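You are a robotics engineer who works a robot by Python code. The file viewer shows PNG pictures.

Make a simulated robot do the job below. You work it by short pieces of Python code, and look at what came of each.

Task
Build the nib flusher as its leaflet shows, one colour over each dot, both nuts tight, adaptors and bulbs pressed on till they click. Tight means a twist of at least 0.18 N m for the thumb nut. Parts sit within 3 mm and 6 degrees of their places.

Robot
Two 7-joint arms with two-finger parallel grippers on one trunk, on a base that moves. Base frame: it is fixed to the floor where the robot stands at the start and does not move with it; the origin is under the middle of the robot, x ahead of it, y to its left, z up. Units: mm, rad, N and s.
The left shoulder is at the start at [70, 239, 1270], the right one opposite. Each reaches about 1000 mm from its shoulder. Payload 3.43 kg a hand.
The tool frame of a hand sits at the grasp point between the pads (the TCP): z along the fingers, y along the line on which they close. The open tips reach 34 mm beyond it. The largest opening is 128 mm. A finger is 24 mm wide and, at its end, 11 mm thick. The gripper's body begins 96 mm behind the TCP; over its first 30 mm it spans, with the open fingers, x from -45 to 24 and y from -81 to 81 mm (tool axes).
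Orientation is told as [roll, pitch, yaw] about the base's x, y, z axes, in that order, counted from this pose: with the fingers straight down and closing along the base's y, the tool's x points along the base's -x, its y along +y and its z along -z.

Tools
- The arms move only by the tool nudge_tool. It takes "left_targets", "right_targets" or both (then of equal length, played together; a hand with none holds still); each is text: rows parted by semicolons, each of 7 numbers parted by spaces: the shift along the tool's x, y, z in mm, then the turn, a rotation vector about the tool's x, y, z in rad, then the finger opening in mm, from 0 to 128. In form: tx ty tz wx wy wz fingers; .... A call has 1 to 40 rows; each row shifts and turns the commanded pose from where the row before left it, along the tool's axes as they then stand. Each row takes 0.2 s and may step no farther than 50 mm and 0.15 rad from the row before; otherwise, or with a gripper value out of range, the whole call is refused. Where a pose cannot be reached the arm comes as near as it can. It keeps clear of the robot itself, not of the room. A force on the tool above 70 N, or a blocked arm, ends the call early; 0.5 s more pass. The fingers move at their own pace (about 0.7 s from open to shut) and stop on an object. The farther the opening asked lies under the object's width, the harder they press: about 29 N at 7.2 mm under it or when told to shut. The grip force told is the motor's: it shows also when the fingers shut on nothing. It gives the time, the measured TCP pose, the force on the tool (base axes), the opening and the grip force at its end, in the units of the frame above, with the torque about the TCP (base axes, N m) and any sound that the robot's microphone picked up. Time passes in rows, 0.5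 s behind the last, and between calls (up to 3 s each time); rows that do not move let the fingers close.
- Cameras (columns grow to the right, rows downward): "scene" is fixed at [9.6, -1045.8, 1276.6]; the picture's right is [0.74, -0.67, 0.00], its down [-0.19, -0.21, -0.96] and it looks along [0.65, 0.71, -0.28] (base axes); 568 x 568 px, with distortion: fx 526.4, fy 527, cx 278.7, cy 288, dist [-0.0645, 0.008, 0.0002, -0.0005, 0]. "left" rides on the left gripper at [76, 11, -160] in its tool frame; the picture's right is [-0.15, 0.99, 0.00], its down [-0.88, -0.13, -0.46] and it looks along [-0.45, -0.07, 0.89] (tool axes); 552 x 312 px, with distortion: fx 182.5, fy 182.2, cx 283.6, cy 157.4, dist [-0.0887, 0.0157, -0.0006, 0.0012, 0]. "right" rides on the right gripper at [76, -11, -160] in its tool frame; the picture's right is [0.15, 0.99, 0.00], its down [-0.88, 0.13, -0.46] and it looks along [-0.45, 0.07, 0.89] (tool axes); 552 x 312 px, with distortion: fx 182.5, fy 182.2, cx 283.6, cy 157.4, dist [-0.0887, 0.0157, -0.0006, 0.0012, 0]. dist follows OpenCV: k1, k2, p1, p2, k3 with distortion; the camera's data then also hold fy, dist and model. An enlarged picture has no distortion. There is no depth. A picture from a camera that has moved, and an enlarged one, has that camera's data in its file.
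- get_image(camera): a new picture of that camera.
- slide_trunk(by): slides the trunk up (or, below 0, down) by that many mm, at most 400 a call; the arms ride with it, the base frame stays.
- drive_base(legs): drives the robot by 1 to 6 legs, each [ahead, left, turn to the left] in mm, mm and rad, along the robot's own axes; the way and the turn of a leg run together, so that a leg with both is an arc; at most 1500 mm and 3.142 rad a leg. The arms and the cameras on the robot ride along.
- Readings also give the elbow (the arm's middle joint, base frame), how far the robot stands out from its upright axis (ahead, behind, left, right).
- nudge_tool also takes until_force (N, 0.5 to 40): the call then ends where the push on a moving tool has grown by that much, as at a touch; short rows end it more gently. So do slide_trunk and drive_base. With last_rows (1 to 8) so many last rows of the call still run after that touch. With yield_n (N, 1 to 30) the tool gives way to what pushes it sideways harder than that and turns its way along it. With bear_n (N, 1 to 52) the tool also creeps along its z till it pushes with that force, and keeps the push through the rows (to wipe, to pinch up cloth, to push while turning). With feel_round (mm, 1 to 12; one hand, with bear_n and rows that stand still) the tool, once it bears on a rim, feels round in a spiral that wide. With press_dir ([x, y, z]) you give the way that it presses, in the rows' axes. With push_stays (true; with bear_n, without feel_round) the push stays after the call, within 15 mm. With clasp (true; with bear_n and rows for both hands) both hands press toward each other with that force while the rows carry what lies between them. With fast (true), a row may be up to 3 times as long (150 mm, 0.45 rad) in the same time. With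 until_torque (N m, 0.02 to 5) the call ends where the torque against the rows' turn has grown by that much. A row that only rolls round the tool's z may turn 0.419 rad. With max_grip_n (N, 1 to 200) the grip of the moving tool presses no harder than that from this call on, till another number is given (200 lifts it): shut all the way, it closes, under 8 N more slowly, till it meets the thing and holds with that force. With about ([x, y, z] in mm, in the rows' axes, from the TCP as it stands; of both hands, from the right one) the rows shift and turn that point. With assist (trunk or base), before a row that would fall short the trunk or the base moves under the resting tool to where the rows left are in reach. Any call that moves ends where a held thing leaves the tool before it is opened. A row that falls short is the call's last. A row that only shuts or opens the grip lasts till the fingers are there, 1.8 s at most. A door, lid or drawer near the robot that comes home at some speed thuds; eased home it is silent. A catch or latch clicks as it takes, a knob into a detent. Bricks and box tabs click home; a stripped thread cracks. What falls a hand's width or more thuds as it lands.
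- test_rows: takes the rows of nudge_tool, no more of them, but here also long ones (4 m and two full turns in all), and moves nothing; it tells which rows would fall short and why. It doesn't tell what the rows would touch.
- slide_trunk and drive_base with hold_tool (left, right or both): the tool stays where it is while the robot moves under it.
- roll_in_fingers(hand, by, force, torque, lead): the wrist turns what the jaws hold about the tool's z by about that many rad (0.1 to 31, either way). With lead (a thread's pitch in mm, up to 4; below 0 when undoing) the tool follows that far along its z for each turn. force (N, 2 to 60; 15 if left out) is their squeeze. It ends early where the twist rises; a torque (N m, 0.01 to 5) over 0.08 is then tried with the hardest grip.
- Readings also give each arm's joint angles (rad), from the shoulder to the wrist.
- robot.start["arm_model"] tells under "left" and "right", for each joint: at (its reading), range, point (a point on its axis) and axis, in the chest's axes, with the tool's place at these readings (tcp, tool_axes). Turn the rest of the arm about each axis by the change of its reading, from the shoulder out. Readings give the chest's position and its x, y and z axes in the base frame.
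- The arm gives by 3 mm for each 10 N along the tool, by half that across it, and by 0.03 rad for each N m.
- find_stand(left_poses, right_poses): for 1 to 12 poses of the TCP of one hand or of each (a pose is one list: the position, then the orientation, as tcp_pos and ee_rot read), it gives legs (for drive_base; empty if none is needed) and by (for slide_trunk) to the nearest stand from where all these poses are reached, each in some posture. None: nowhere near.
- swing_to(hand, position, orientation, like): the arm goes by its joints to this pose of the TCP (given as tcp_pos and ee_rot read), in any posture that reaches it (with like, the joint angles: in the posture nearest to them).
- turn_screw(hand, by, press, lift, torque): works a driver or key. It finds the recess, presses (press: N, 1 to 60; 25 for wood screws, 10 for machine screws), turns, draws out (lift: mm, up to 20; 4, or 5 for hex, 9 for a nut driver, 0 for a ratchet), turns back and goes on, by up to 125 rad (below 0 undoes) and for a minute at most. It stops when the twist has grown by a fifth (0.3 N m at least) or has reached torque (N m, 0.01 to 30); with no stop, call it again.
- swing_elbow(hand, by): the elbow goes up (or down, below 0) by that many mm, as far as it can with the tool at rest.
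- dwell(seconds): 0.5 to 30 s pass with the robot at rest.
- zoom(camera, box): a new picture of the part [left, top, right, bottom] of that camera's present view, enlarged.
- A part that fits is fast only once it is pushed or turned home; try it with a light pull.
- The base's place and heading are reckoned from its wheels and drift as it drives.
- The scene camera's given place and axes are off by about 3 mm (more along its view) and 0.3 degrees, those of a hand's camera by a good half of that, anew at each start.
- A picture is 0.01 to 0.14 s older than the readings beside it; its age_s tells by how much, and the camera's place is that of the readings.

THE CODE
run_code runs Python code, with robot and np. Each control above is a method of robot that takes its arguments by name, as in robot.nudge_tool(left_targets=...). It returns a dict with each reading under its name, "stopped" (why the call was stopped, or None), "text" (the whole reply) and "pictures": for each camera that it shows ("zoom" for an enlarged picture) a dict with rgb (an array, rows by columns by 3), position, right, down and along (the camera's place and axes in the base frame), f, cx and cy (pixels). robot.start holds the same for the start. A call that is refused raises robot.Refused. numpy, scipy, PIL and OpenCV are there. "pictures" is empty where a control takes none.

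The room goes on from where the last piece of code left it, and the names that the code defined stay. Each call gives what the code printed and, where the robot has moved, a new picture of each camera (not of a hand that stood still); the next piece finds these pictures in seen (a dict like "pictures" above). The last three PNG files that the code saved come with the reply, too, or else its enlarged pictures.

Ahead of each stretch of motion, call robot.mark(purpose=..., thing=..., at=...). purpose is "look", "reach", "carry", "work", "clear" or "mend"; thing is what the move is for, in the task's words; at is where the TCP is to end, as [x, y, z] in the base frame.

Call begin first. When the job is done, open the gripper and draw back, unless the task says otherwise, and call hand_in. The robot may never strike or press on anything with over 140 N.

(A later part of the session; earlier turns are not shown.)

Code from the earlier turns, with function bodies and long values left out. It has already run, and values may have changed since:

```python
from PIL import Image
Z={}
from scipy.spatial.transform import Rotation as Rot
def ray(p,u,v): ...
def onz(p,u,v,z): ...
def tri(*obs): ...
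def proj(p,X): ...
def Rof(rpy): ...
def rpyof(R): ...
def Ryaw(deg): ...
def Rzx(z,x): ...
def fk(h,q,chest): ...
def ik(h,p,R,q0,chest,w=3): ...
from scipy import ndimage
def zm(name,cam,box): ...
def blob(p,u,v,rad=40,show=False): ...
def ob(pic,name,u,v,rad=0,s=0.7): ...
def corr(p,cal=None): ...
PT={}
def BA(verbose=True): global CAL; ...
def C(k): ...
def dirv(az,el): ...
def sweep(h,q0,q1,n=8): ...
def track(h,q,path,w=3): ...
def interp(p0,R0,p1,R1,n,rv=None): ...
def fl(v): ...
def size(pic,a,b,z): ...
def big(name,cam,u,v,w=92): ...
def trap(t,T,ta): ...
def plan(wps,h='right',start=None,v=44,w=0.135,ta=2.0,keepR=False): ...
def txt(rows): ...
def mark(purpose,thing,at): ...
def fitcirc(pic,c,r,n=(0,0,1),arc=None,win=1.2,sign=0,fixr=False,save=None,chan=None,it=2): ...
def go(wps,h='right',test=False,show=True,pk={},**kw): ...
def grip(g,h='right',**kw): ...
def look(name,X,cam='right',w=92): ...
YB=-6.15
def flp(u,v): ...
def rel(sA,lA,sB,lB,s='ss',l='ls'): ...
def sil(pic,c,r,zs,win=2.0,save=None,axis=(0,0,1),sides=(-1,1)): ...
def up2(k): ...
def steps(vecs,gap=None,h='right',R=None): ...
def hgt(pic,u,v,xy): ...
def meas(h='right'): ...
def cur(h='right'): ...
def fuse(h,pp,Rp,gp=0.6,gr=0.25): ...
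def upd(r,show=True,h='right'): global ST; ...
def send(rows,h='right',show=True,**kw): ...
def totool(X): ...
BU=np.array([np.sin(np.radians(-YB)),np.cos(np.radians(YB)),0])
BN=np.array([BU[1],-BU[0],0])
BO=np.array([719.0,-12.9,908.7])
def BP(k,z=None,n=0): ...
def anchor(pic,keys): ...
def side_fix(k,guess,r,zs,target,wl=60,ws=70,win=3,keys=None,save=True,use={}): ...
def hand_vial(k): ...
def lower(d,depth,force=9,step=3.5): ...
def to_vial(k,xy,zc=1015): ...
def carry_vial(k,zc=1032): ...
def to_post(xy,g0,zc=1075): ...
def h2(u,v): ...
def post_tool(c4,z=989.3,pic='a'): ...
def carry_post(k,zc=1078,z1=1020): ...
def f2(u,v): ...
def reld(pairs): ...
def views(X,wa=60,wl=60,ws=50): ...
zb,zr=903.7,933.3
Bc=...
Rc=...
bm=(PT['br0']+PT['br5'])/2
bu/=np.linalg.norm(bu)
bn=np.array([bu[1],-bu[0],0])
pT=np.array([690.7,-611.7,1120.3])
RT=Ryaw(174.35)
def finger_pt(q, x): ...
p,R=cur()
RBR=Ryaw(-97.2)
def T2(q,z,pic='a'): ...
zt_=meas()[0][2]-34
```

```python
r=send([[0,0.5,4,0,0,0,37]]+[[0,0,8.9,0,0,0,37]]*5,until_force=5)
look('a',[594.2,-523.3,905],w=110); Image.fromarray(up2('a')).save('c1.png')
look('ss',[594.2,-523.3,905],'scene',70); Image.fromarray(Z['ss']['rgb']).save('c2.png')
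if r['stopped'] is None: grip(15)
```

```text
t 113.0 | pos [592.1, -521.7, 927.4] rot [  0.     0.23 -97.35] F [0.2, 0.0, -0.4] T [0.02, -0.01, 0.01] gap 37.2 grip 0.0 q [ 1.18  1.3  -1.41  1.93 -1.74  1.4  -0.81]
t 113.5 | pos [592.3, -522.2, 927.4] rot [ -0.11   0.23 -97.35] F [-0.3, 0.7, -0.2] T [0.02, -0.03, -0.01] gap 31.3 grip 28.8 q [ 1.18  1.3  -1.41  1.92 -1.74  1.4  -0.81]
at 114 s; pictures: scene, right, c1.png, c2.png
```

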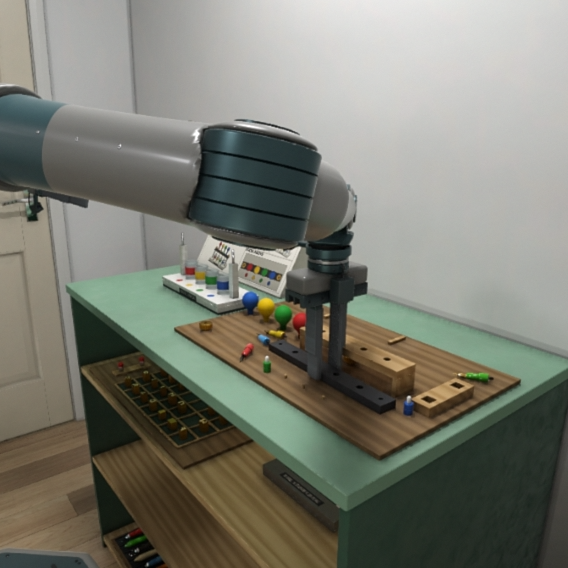

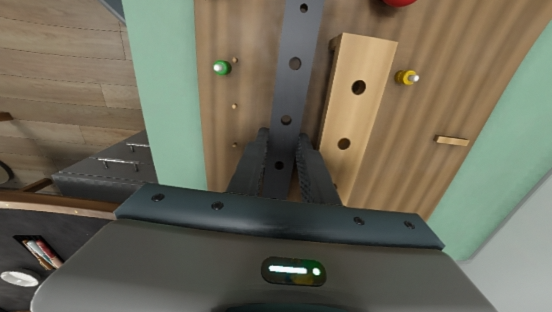

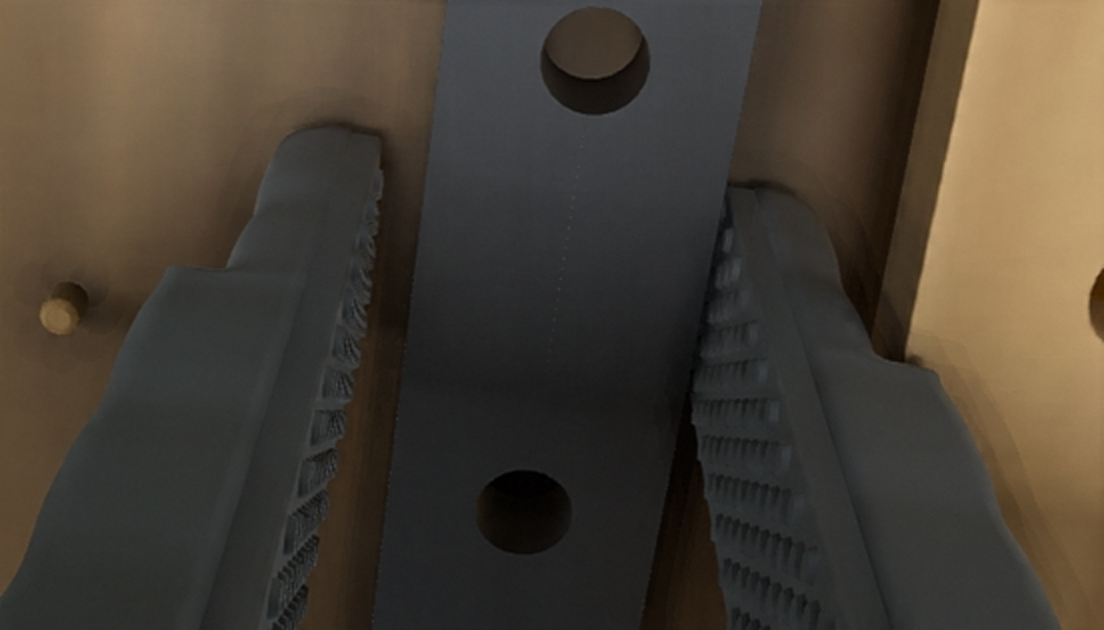

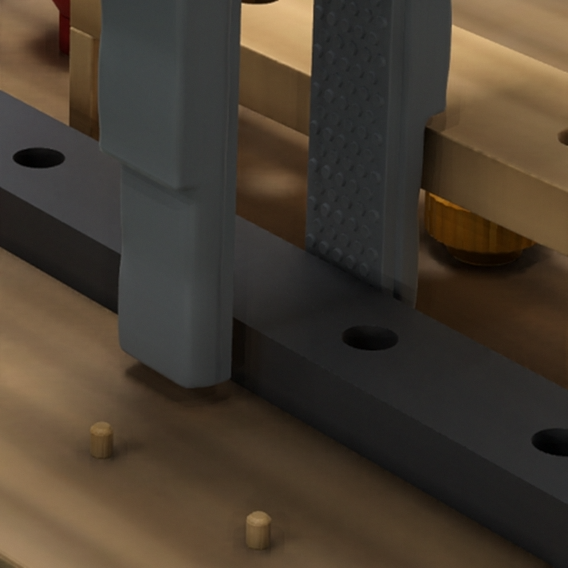

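```python
look('a',[594.2,-523.3,905],w=130)
H=[totool(fitcirc('a',PT[k]+[-2,0,0],5.6,win=2.5,it=3)[0]) for k in ('br2','br3')]; print(H)
look('r23',[529,-455,905],w=60)
off=(H[0]+H[1])/2; RBR=Ryaw(-90+YB); Tm=BO-RBR@np.array([off[0],off[1],0]); print(Tm)
p,R=cur(); mark('carry','bridge',[Tm[0],Tm[1],1026])
go([dict(p=[p[0],p[1],990],v=18),dict(p=[p[0],p[1],1085],v=30,ov=2),dict(p=[Tm[0],Tm[1],1085],R=RBR,v=42,ov=1.0),dict(p=[Tm[0],Tm[1],1065],v=15,ov=0.8)])
def bviews():
    ims=[]
    for k in 'LR':
        look('ls'+k,BP(k,1022),'left',45); look('ss'+k,BP(k,1022),'scene',40)
    Image.fromarray(np.vstack([up2('lsL')[::-1,::-1],up2('lsR')[::-1,::-1]])).save('c1.png')
    Image.fromarray(np.vstack([up2('ssL')[250:880],up2('ssR')[250:880]])).save('c2.png')
bviews()
```

```text
[array([27.41, -0.45, 23.75]), array([-26.36,  -0.38,  23.44])]
[719.36 -13.47 908.7 ]
t 119.5 | pos [720.4, -13.7, 1064.5] rot [  0.23   0.06 -96.2 ] F [0.3, 0.4, -1.7] T [0.01, 0.0, 0.01] gap 31.3 grip 28.7 q [ 1.53  0.17 -1.45  1.48 -1.63  1.68 -0.17]
    err [ 0.73 -0.16 -0.35] [ 0.01 -0.06 -0.01]
at 119 s; pictures: scene, right, c1.png, c2.png
```

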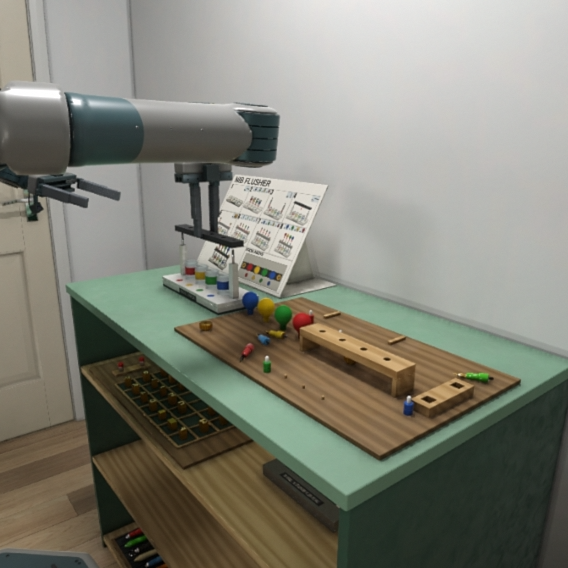

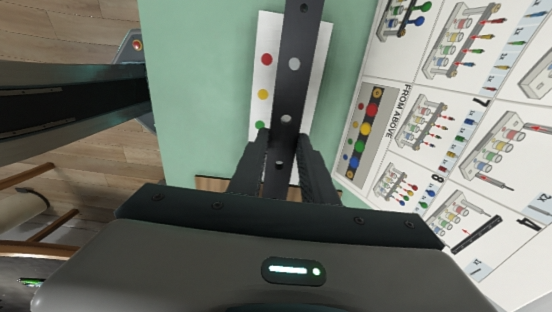

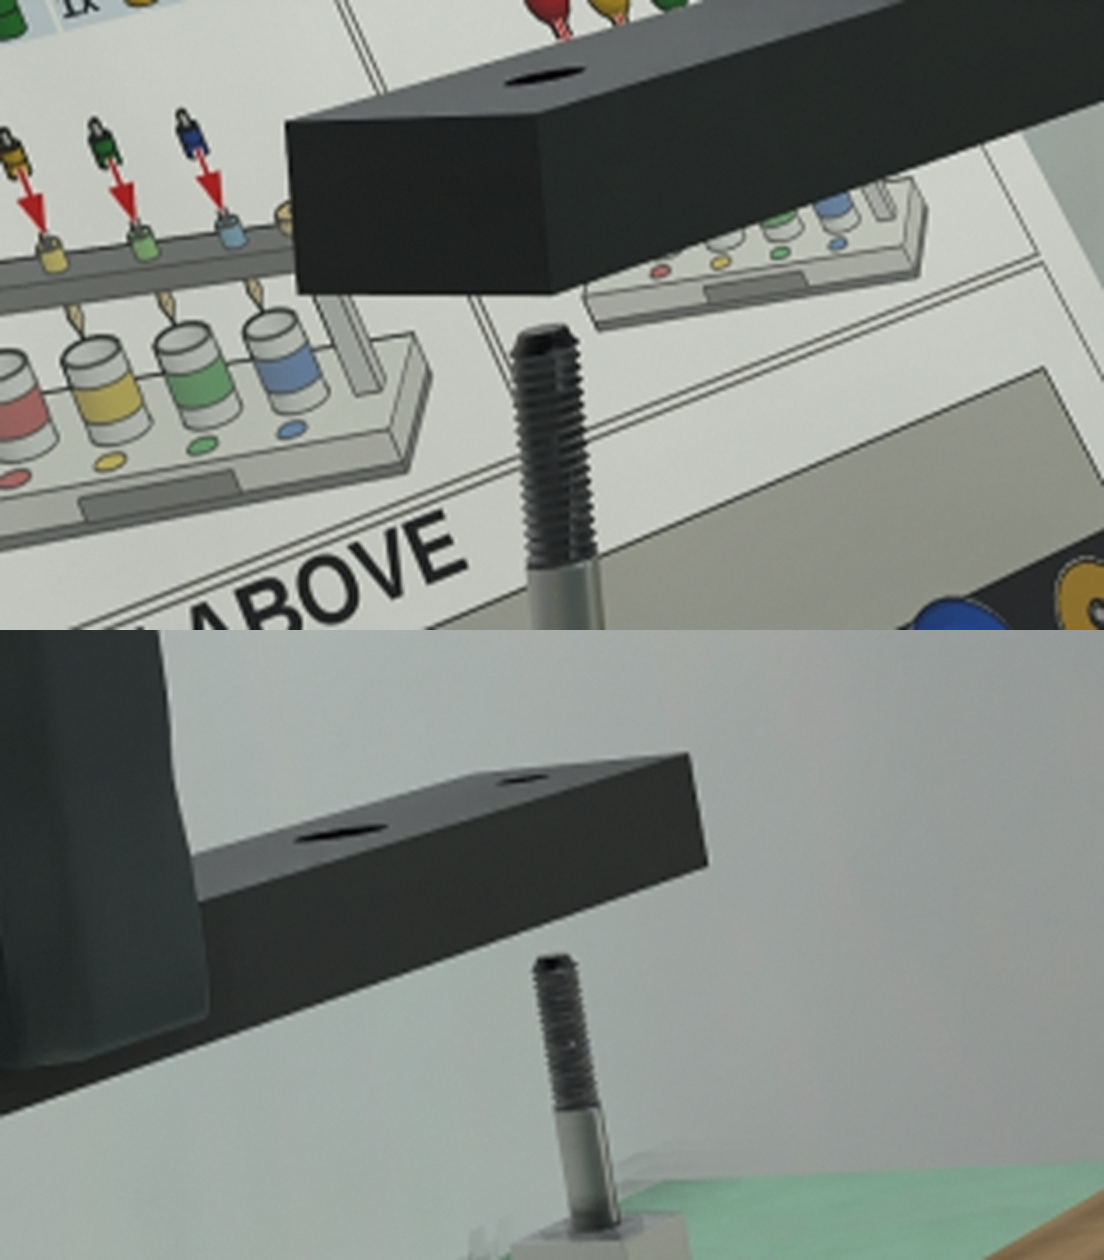

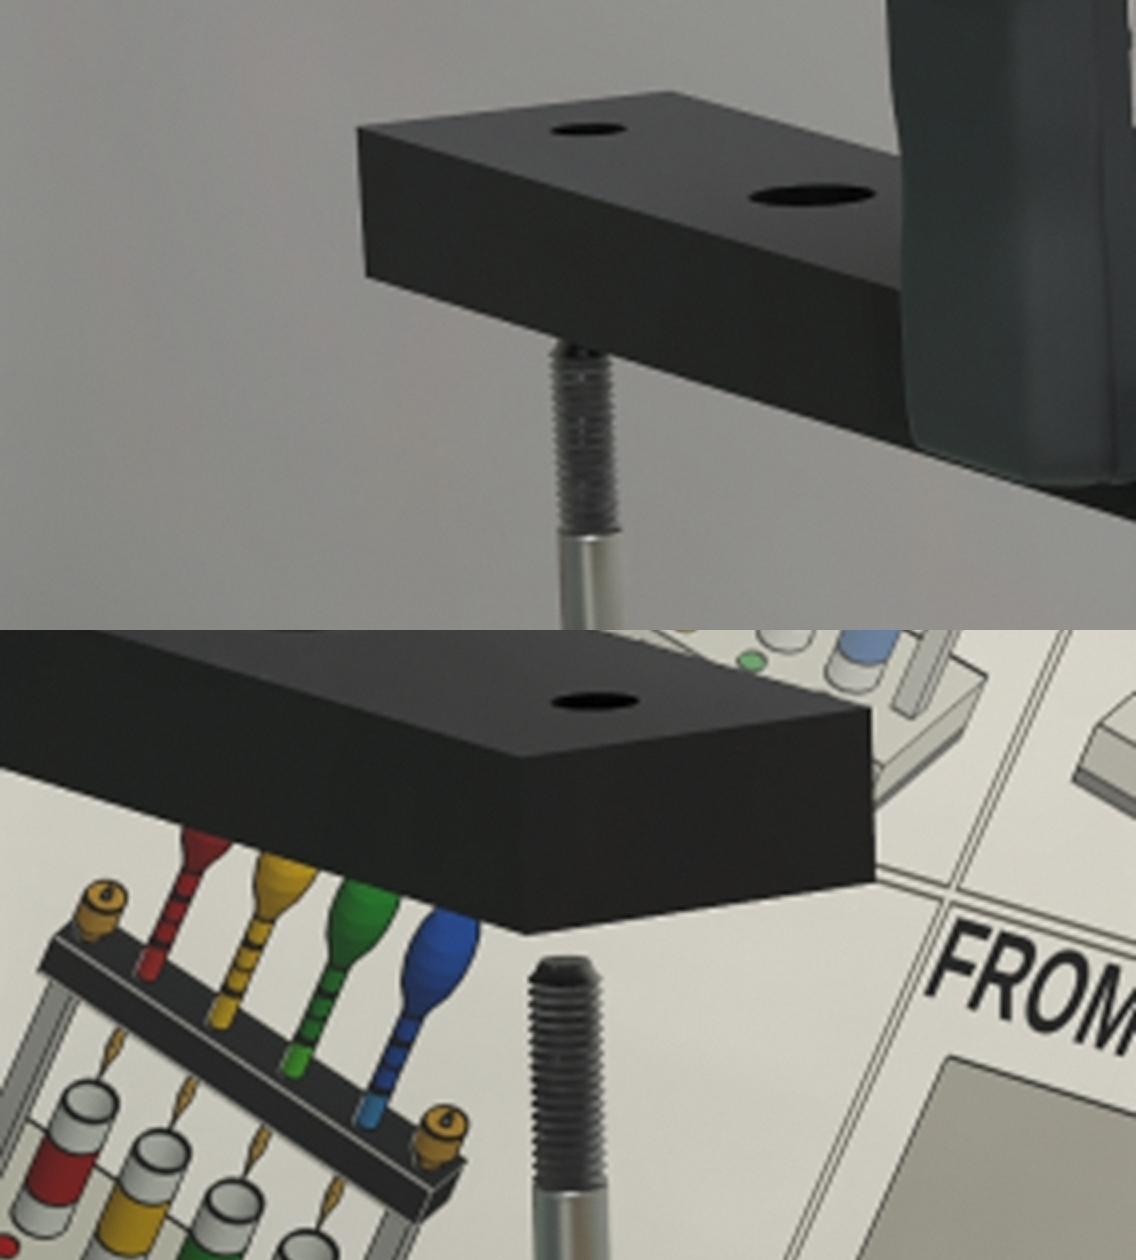

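```python
dL=reld([('ssL',(580,591),(589,379)),('lsL',(543,330),(545,76))])
dR=reld([('ssR',(564,581),(595,321)),('lsR',(553,328),(522,149))])
print('mean',(dL+dR)/2,'yaw deg',np.degrees(-((dL-dR)@BN)/250),'spread',(dL-dR)@BU)
# thread pitch
X=tri((C('ssR'),*h2(564,581)),(C('lsR'),*f2(553,328)))[0]
zs=np.arange(3,16.5,0.05); uv=proj(C('ssR'),X-np.outer(zs,[0,0,1])); g=ndimage.map_coordinates(Z['ssR']['rgb'].mean(2),[uv[1],uv[0]],order=3); g-=g.mean()
ps=np.arange(0.8,2,0.01); print('pitch',ps[np.argmax([abs(np.sum(g*np.hanning(len(g))*np.exp(2j*np.pi*zs/q))) for q in ps])])
```

```text
target [ 733.47  111.59 1020.18] [0.2, 0.2] held [ 733.74  108.46 1040.08] [0.1, 0.1] move [ -0.27   3.13 -19.9 ]
target [ 706.29 -136.97 1019.82] [0.3, 0.3] held [ 707.81 -139.98 1040.97] [0.2, 0.2] move [ -1.52   3.02 -21.15]
mean [ -0.89   3.07 -20.53] yaw deg -0.2825854241139709 spread 0.25226102413818174
pitch 1.0000000000000002
at 119 s; pictures: none, as the robot has not moved
```

```python
R=cur()[1]
rows=[np.r_[R.T@np.array([-0.6,2.0,-2]),R.T@np.array([0,0,np.radians(-0.18)]),15],np.r_[R.T@np.array([-0.3,1.07,-2]),R.T@np.array([0,0,np.radians(-0.1)]),15]]
send(rows); bviews(); look('a',BP('L',1035),w=50); Image.fromarray(up2('a')).save('c3.png')
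```

```text
t 120.4 | pos [721.0, -11.4, 1060.7] rot [  0.11   0.   -96.54] F [0.6, 0.4, -1.6] T [0.04, 0.02, 0.0] gap 31.3 grip 29.1 q [ 1.52  0.16 -1.45  1.47 -1.63  1.67 -0.16]
at 120 s; pictures: scene, right, c1.png, c2.png, c3.png
```

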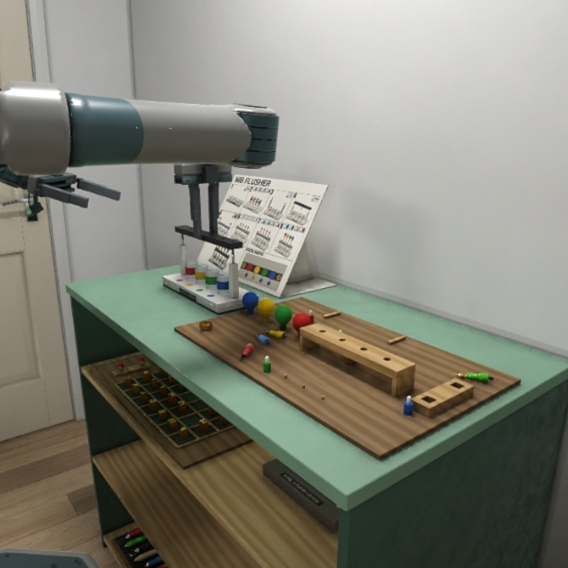

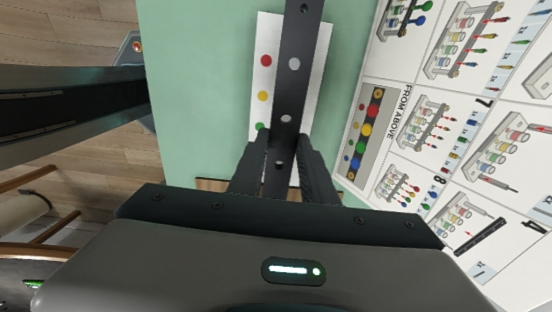

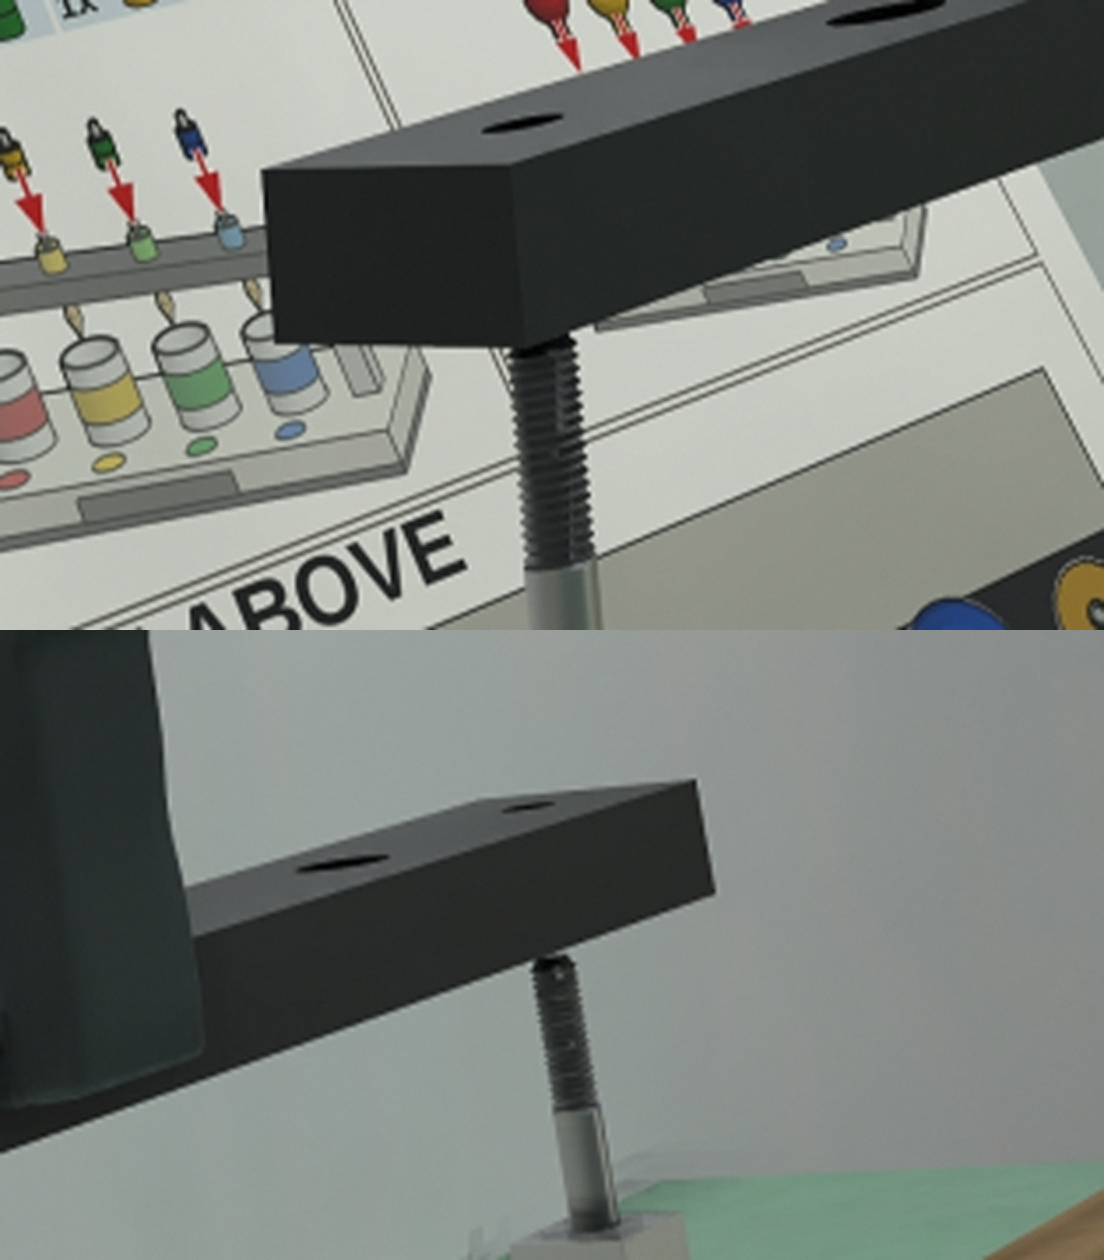

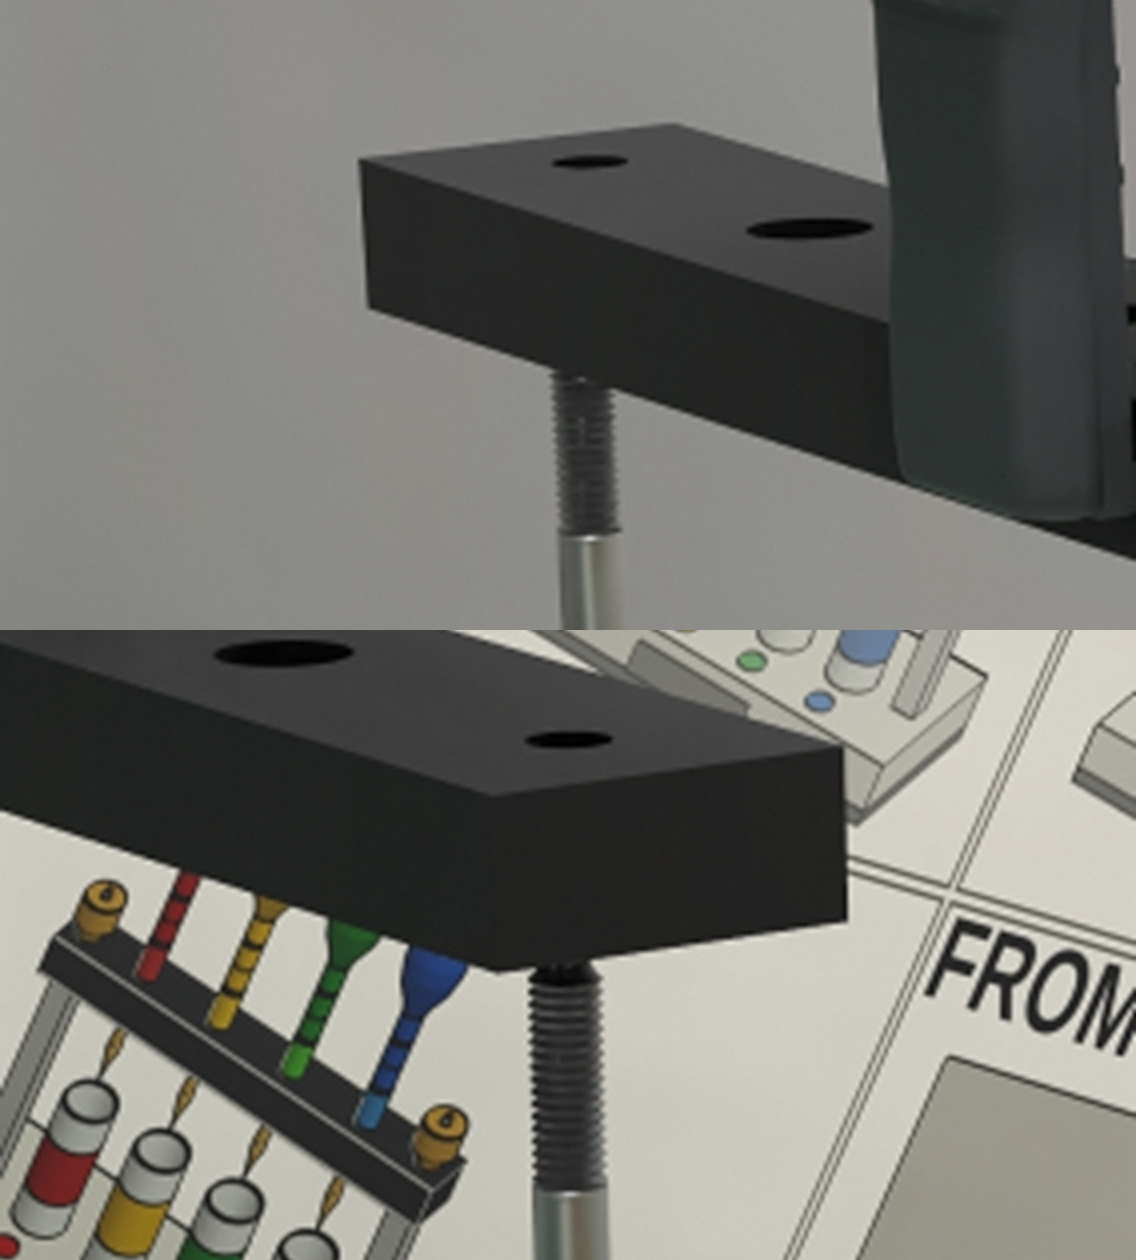

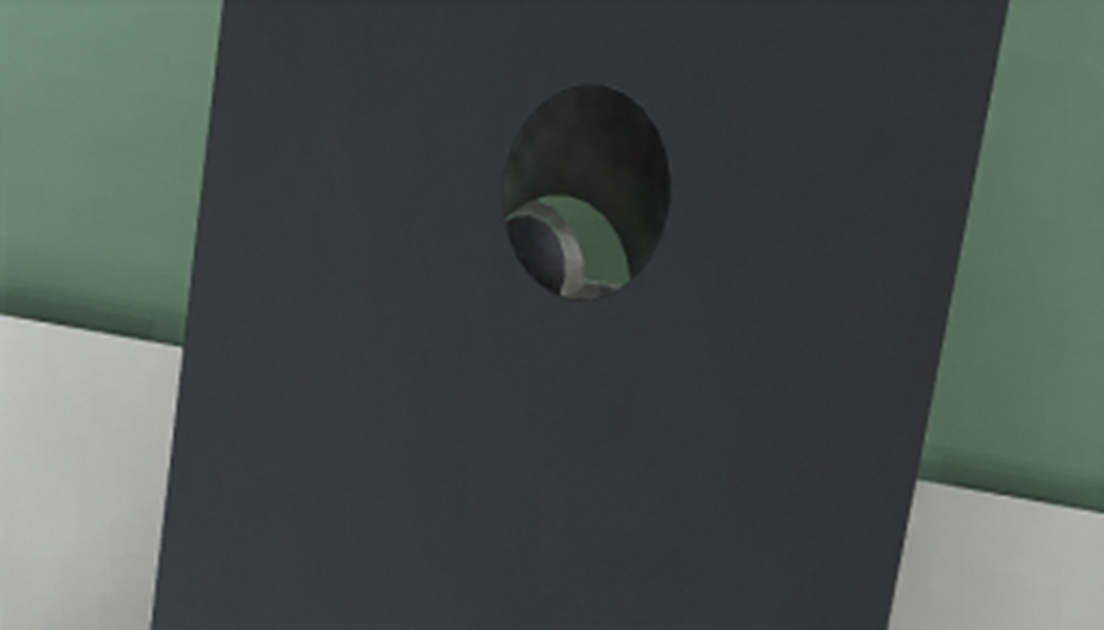

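```python
dL=reld([('ssL',(580,591),(590,411.5)),('lsL',(542,330),(522.5,123))])
dR=reld([('ssR',(564,581),(569,359.5)),('lsR',(552,328),(528,176))])
print('mean',(dL+dR)/2,'yaw deg',np.degrees(-((dL-dR)@BN)/250),'spread',(dL-dR)@BU)
```

```text
target [ 733.44  111.53 1020.22] [0.3, 0.3] held [ 734.82  110.32 1036.74] [0.1, 0.1] move [ -1.37   1.21 -16.52]
target [ 706.28 -136.99 1019.85] [0.3, 0.3] held [ 706.59 -138.12 1037.84] [0.2, 0.2] move [ -0.32   1.13 -17.99]
mean [ -0.84   1.17 -17.25] yaw deg 0.24283714167593506 spread -0.03288454131919153
at 120 s; pictures: none, as the robot has not moved
```

```python
R=cur()[1]
rows=[np.r_[R.T@np.array([-1.0,1.2,-0.3]),R.T@np.array([0,0,np.radians(0.18)]),15]]+steps([[0,0,-1],[0,0,-2],[0,0,-2.5],[0,0,-3.5]]+[[0,0,-4.8]]*7)
send(rows,until_force=8); bviews()
```

```text
t 122.5 | pos [718.4, -9.3, 1048.8] rot [ -0.17  -0.63 -96.49] F [-0.2, 0.0, -1.6] T [-0.1, -0.03, -0.01] gap 31.3 grip 29.3 q [ 1.51  0.16 -1.47  1.47 -1.64  1.67 -0.15]
    ["stopped in row 8 (right hand): the force on the tool changed by as much as was asked; the commanded pose now lies on the row's line, as far along as the tool got"]
at 123 s; pictures: scene, right, c1.png, c2.png
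```

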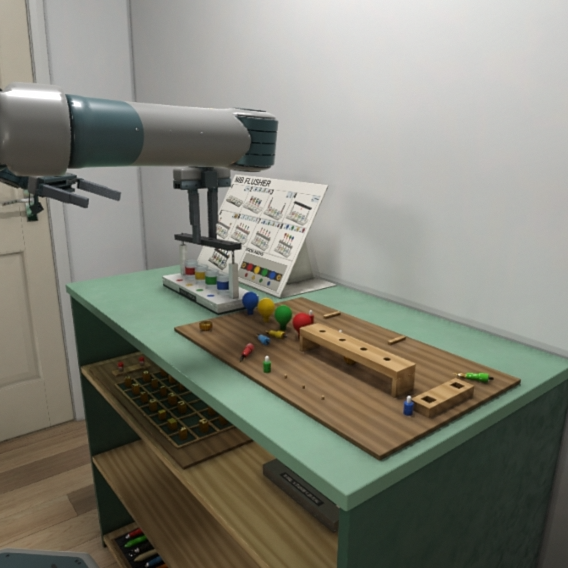

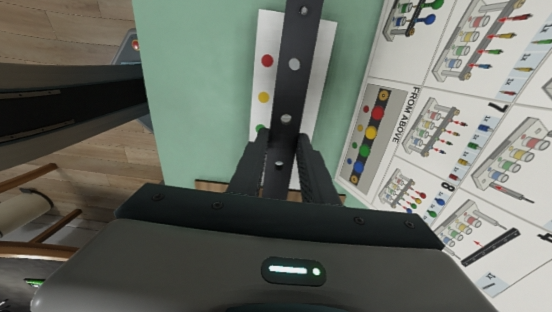

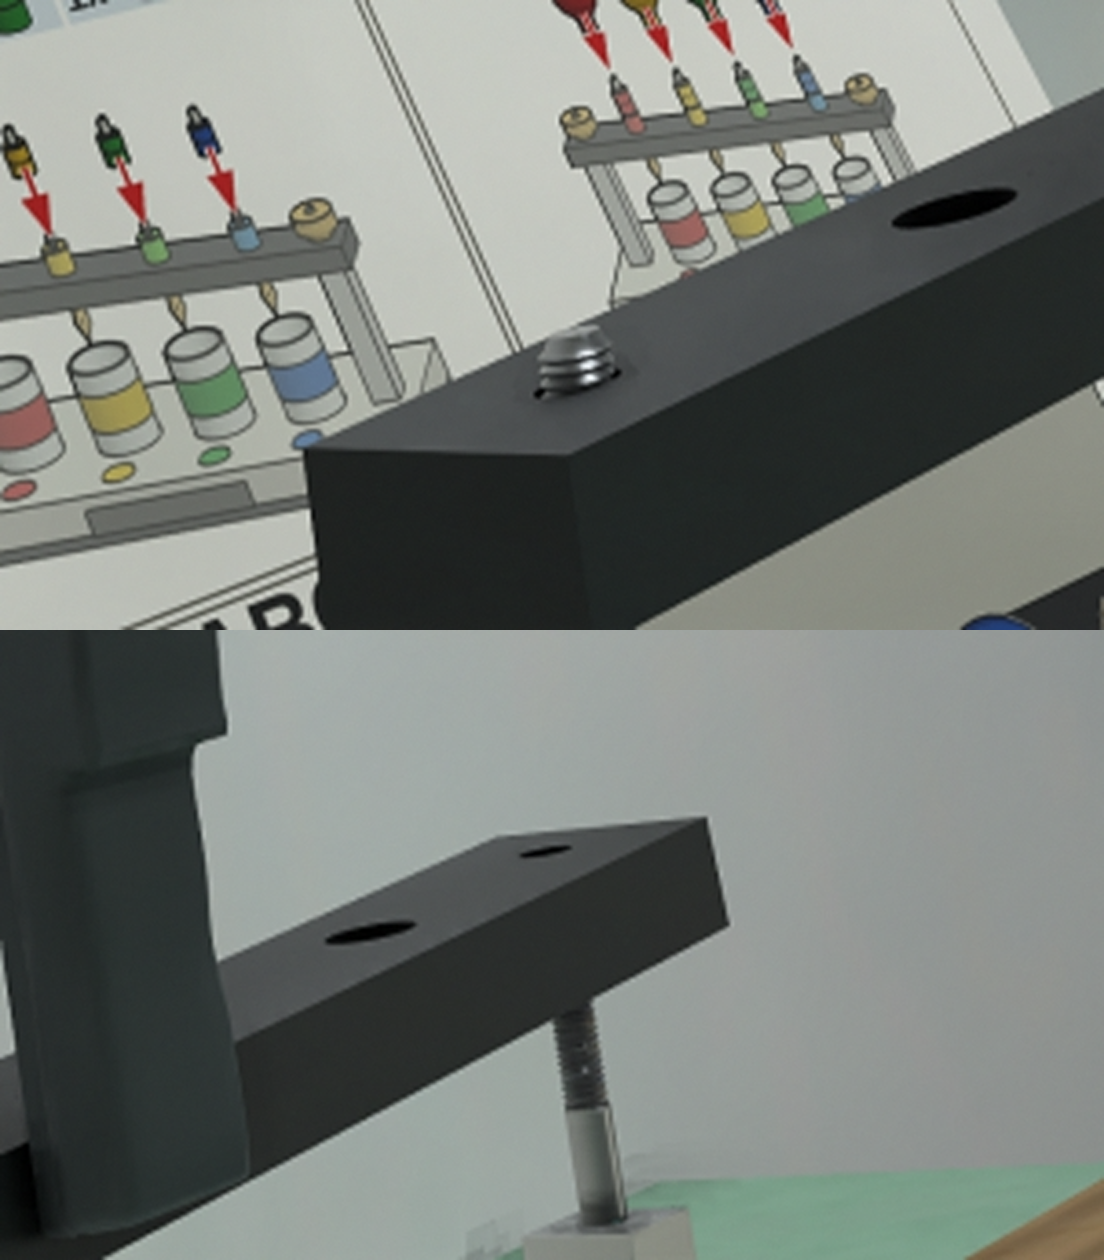

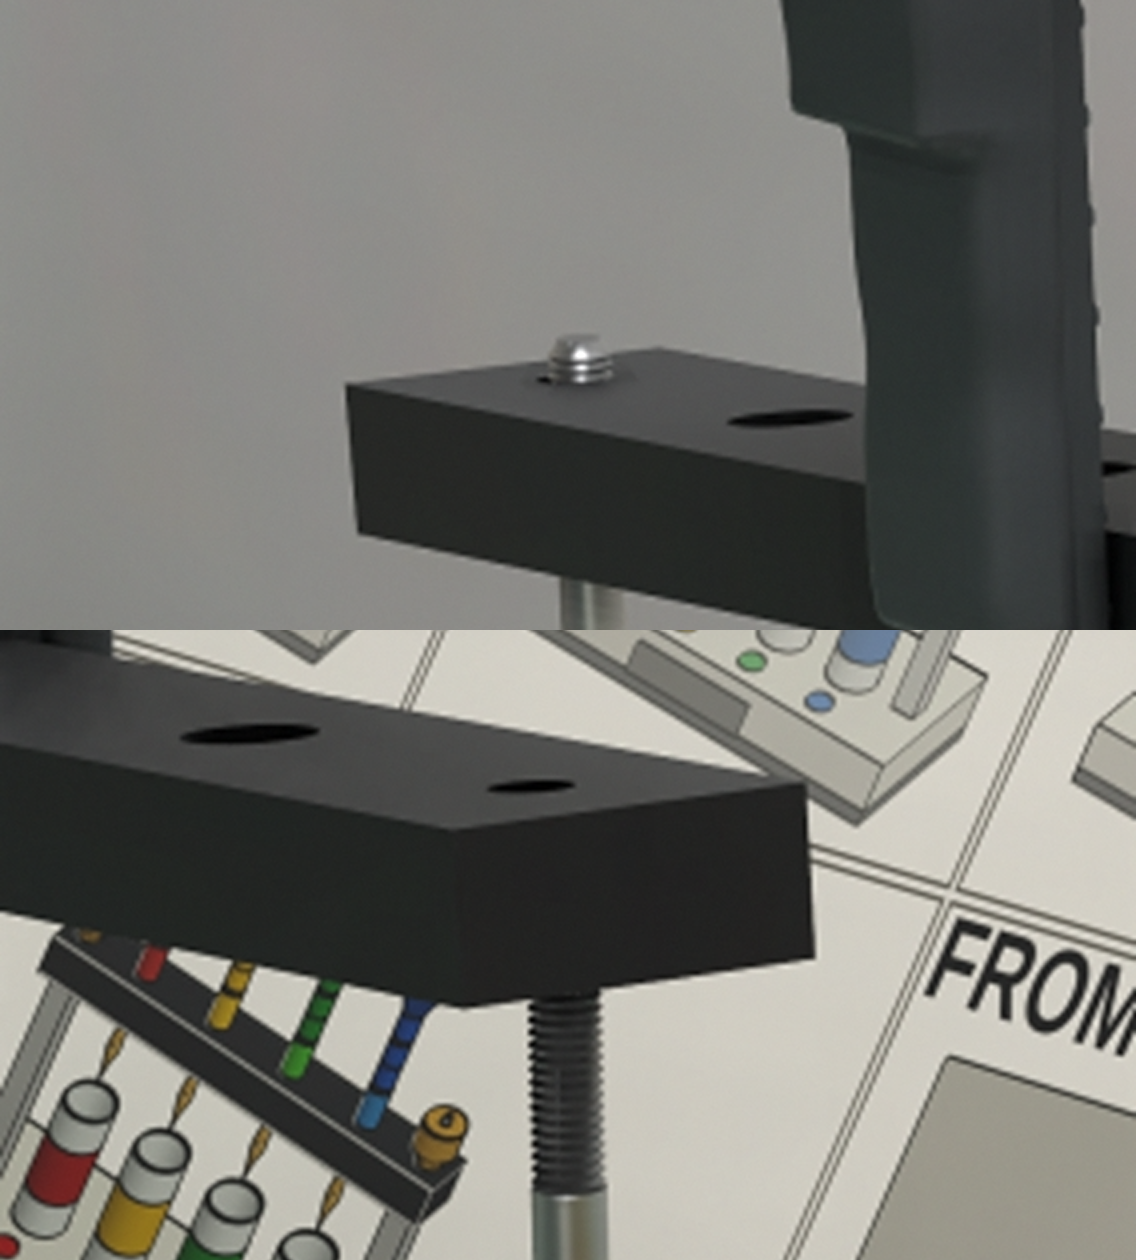

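```python
dL=reld([('ssL',(578,588),(577,628)),('lsL',(574,332),(577,385))])
dR=reld([('ssR',(564,581),(531,406)),('lsR',(563,328),(545,221))])
print('posts lean: left',tri((C('ssL'),*h2(578,588)),(C('lsL'),*f2(574,332))))
look('a',BP('y',1025),w=150); Image.fromarray(up2('a')).save('c3.png')
```

```text
target [ 732.57  110.65 1020.2 ] [0.3, 0.3] held [ 732.42  111.02 1016.35] [0.1, 0.1] move [ 0.15 -0.36  3.85]
target [ 704.82 -138.83 1020.22] [0.4, 0.4] held [ 703.87 -136.51 1033.88] [0.0, 0.0] move [  0.96  -2.32 -13.66]
posts lean: left (array([ 732.57,  110.65, 1020.2 ]), [0.3, 0.3])
at 123 s; pictures: c3.png
```

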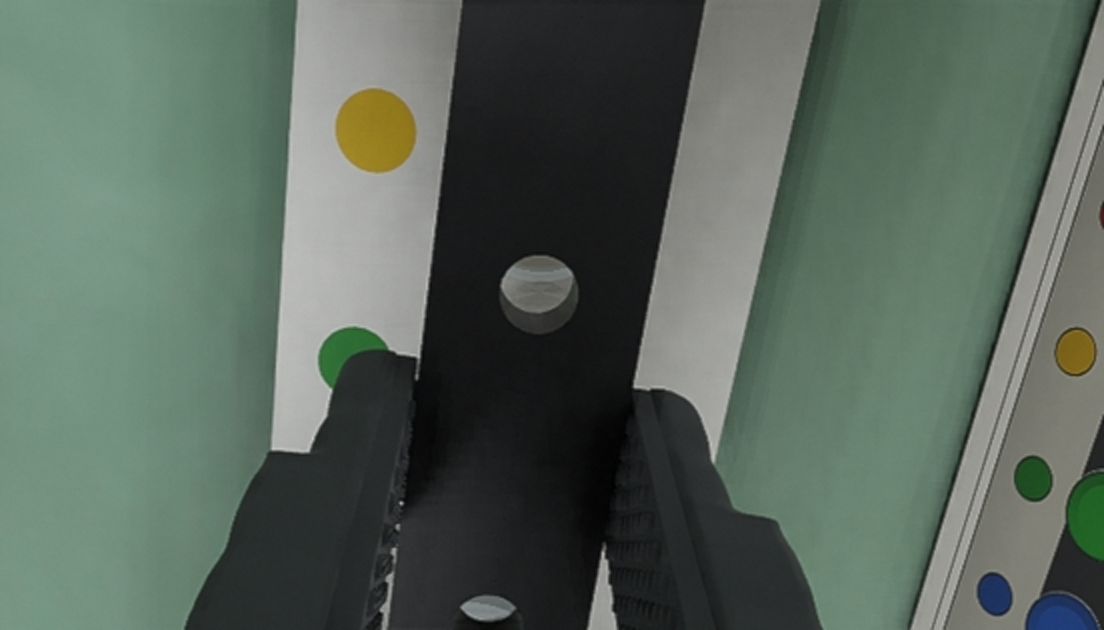

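```python
p,R=cur(); piv=BP('R',1020.0)
Rw=Rot.from_rotvec(np.radians(3.2)*BN).as_matrix()
print('left end rises',(Rw@(BU*250))[2])
Rw=Rot.from_rotvec([0,0,np.radians(0.15)]).as_matrix()@Rw
p1=piv+Rot.from_rotvec(np.radians(3.2)*BN).as_matrix()@(p-piv)+[0.65,-1.0,0.8]
print(p1-p)
mark('mend','bridge',p1)
go([dict(p=p1,R=Rw@R,v=3,w=0.02)])
bviews()
```

```text
left end rises 13.95537624829095
[ 0.46 -2.8   7.93]
t 123.8 | pos [719.2, -12.7, 1057.7] rot [  0.06   3.15 -96.03] F [-0.2, -0.2, -1.8] T [0.01, 0.0, 0.0] gap 31.3 grip 29.1 q [ 1.51  0.19 -1.44  1.5  -1.64  1.63 -0.17]
    err [ 0.17 -0.3   0.49] [ 0.02 -0.02  0.04]
at 124 s; pictures: scene, right, c1.png, c2.png
```

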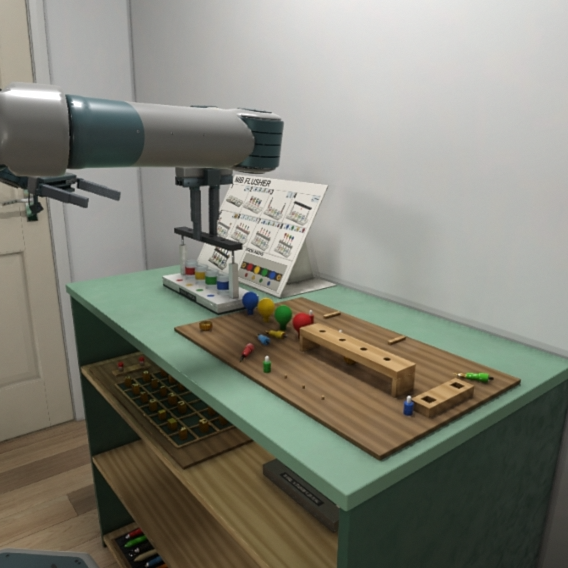

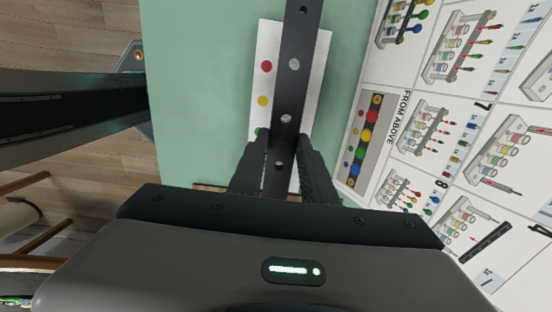

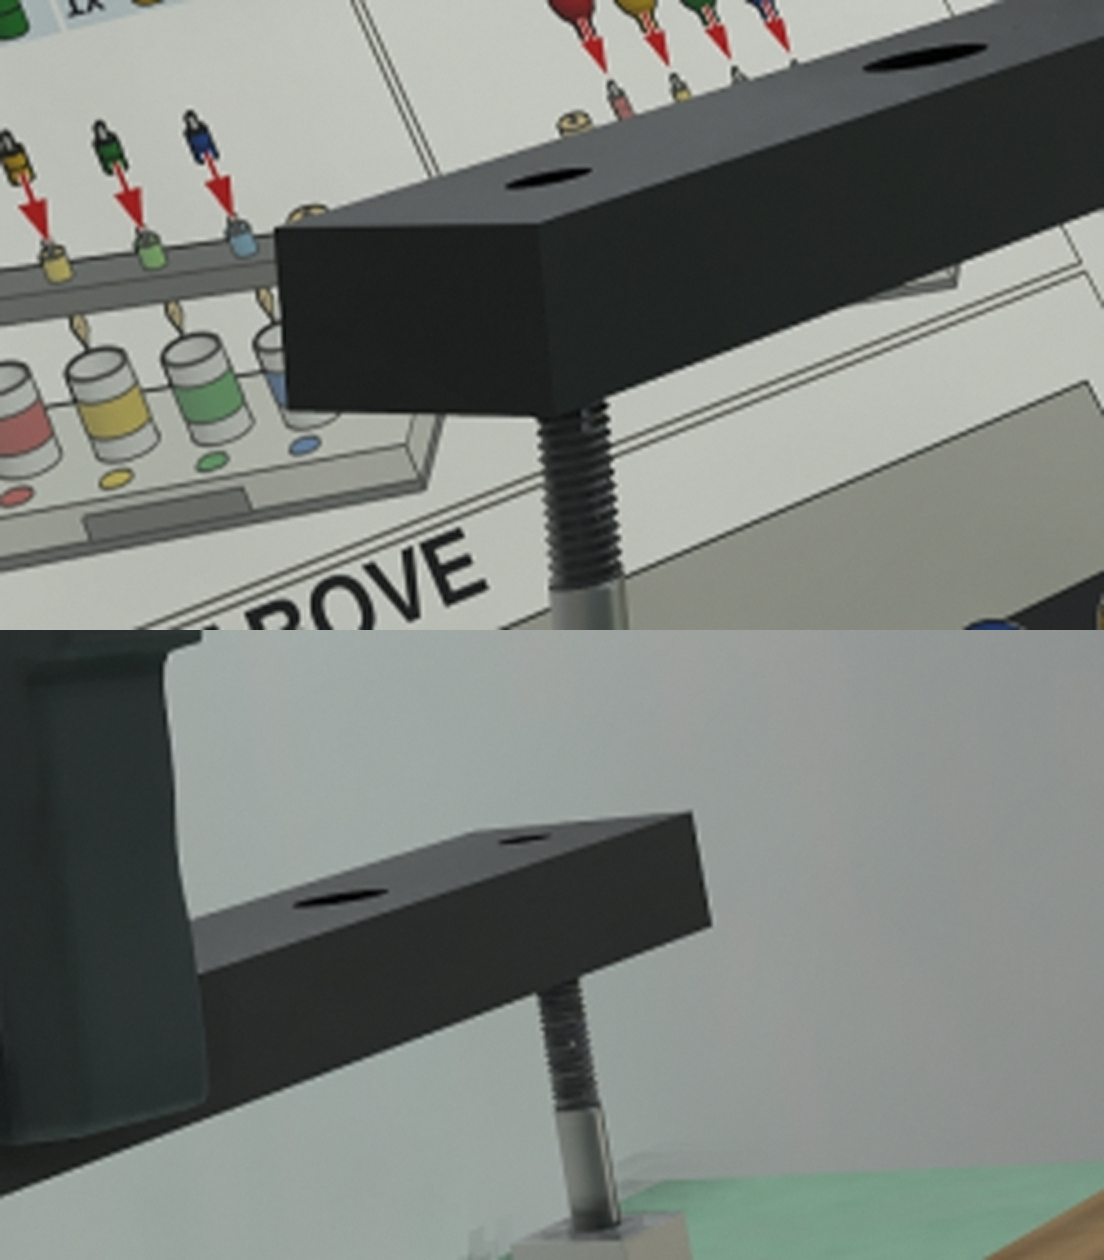

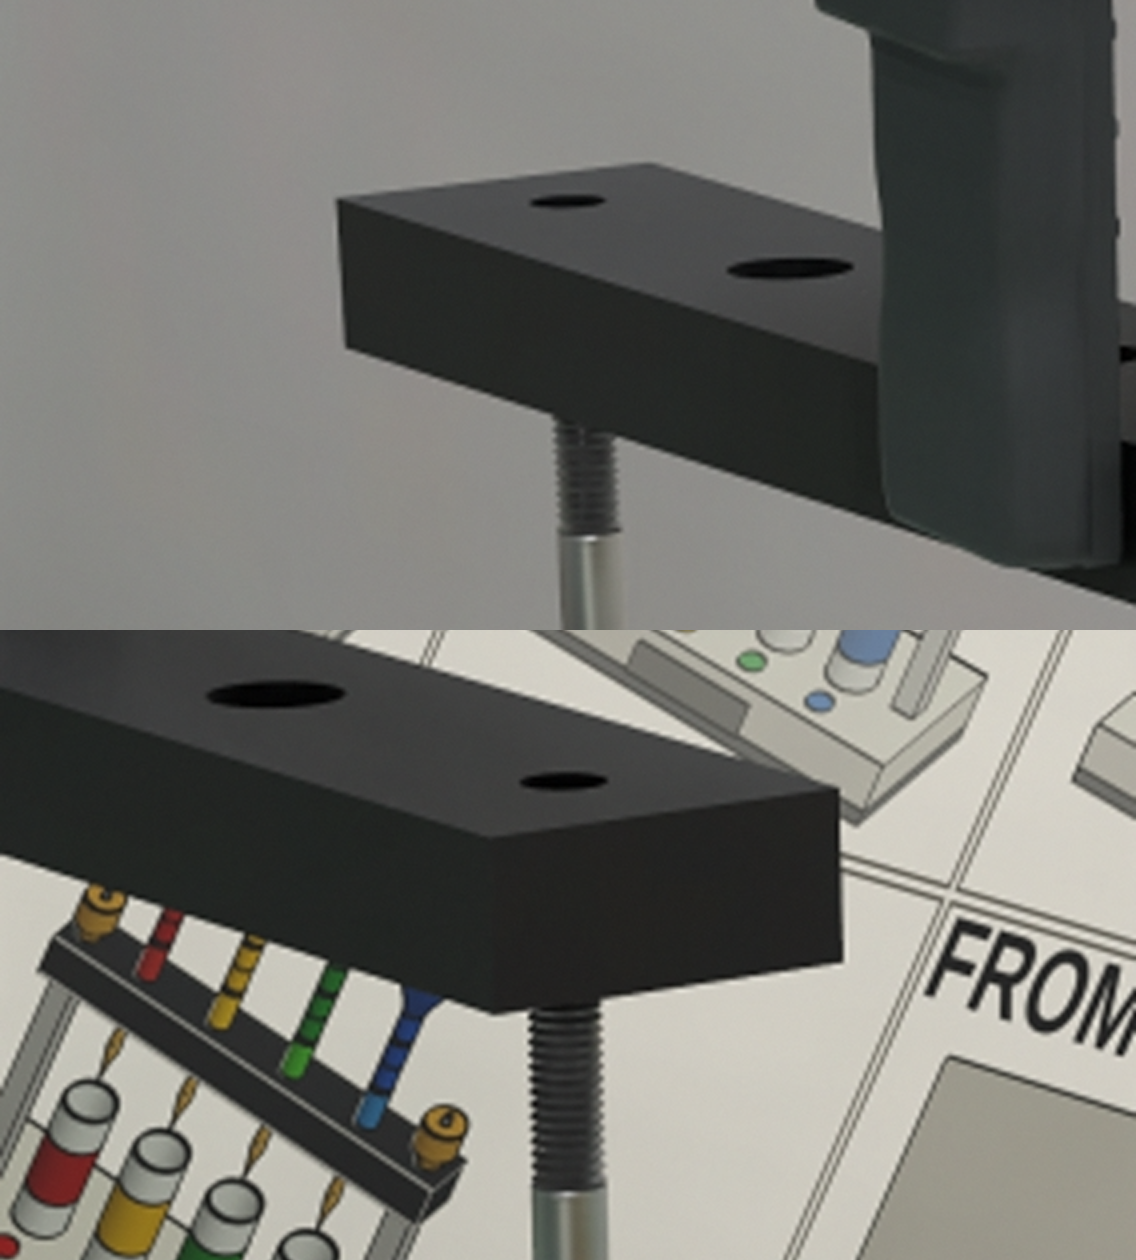

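```python
dL=reld([('ssL',(580,591),(568.5,451.5)),('lsL',(566,349),(548,178))])
dR=reld([('ssR',(564,581),(564,401)),('lsR',(553,328),(524,209))])
print('mean',(dL+dR)/2,'yaw deg',np.degrees(-((dL-dR)@BN)/250),'spread',(dL-dR)@BU)
look('a',BP('L',1033),w=50); Image.fromarray(up2('a')).save('c3.png')
```

```text
target [ 732.96  111.07 1019.6 ] [0.5, 0.5] held [ 732.89  111.48 1032.69] [0.2, 0.2] move [  0.07  -0.41 -13.09]
target [ 705.68 -137.62 1019.66] [0.7, 0.7] held [ 706.67 -137.07 1033.95] [0.2, 0.2] move [ -0.99  -0.56 -14.3 ]
mean [ -0.46  -0.48 -13.69] yaw deg -0.2388742052499536 spread 0.2602706568021833
at 124 s; pictures: c3.png
```

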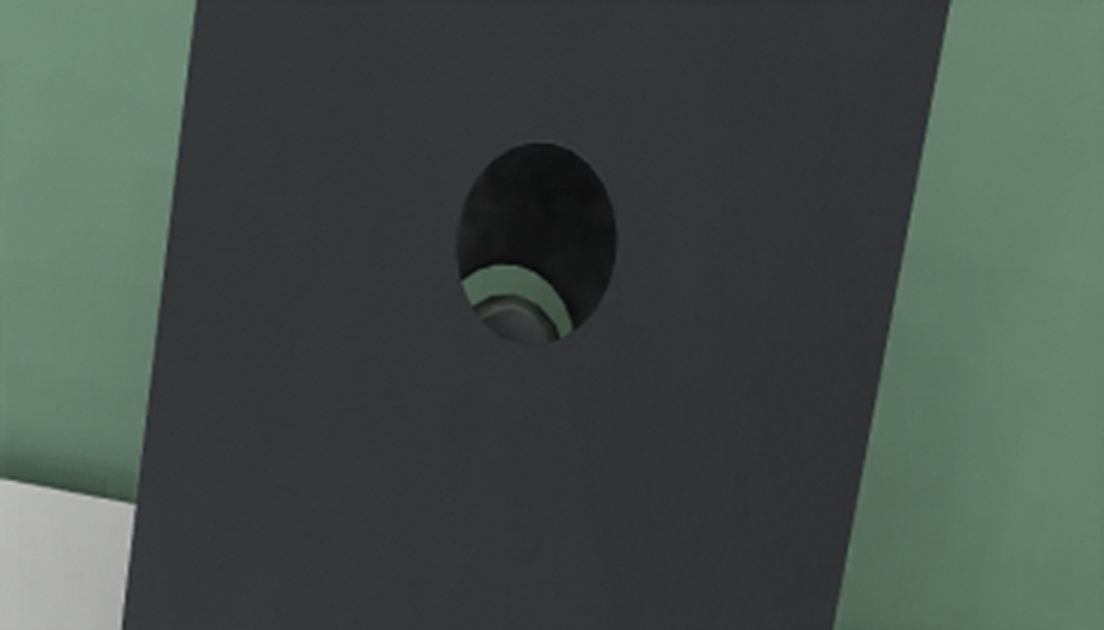

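```python
R=cur()[1]; mark('carry','bridge',[719,-13,1026])
rows=[np.r_[R.T@np.array([-0.5,-0.55,0]),R.T@np.array([0,0,np.radians(-0.17)]),15]]+steps([[0,0,-1],[0,0,-2],[0,0,-2]])
send(rows); bviews()
```

```text
t 125.1 | pos [719.5, -14.4, 1052.3] rot [  0.06   2.92 -96.43] F [-0.5, -0.2, -2.1] T [0.01, -0.04, -0.01] gap 31.3 grip 29.4 q [ 1.5   0.19 -1.44  1.5  -1.64  1.63 -0.16]
at 125 s; pictures: scene, right, c1.png, c2.png
```

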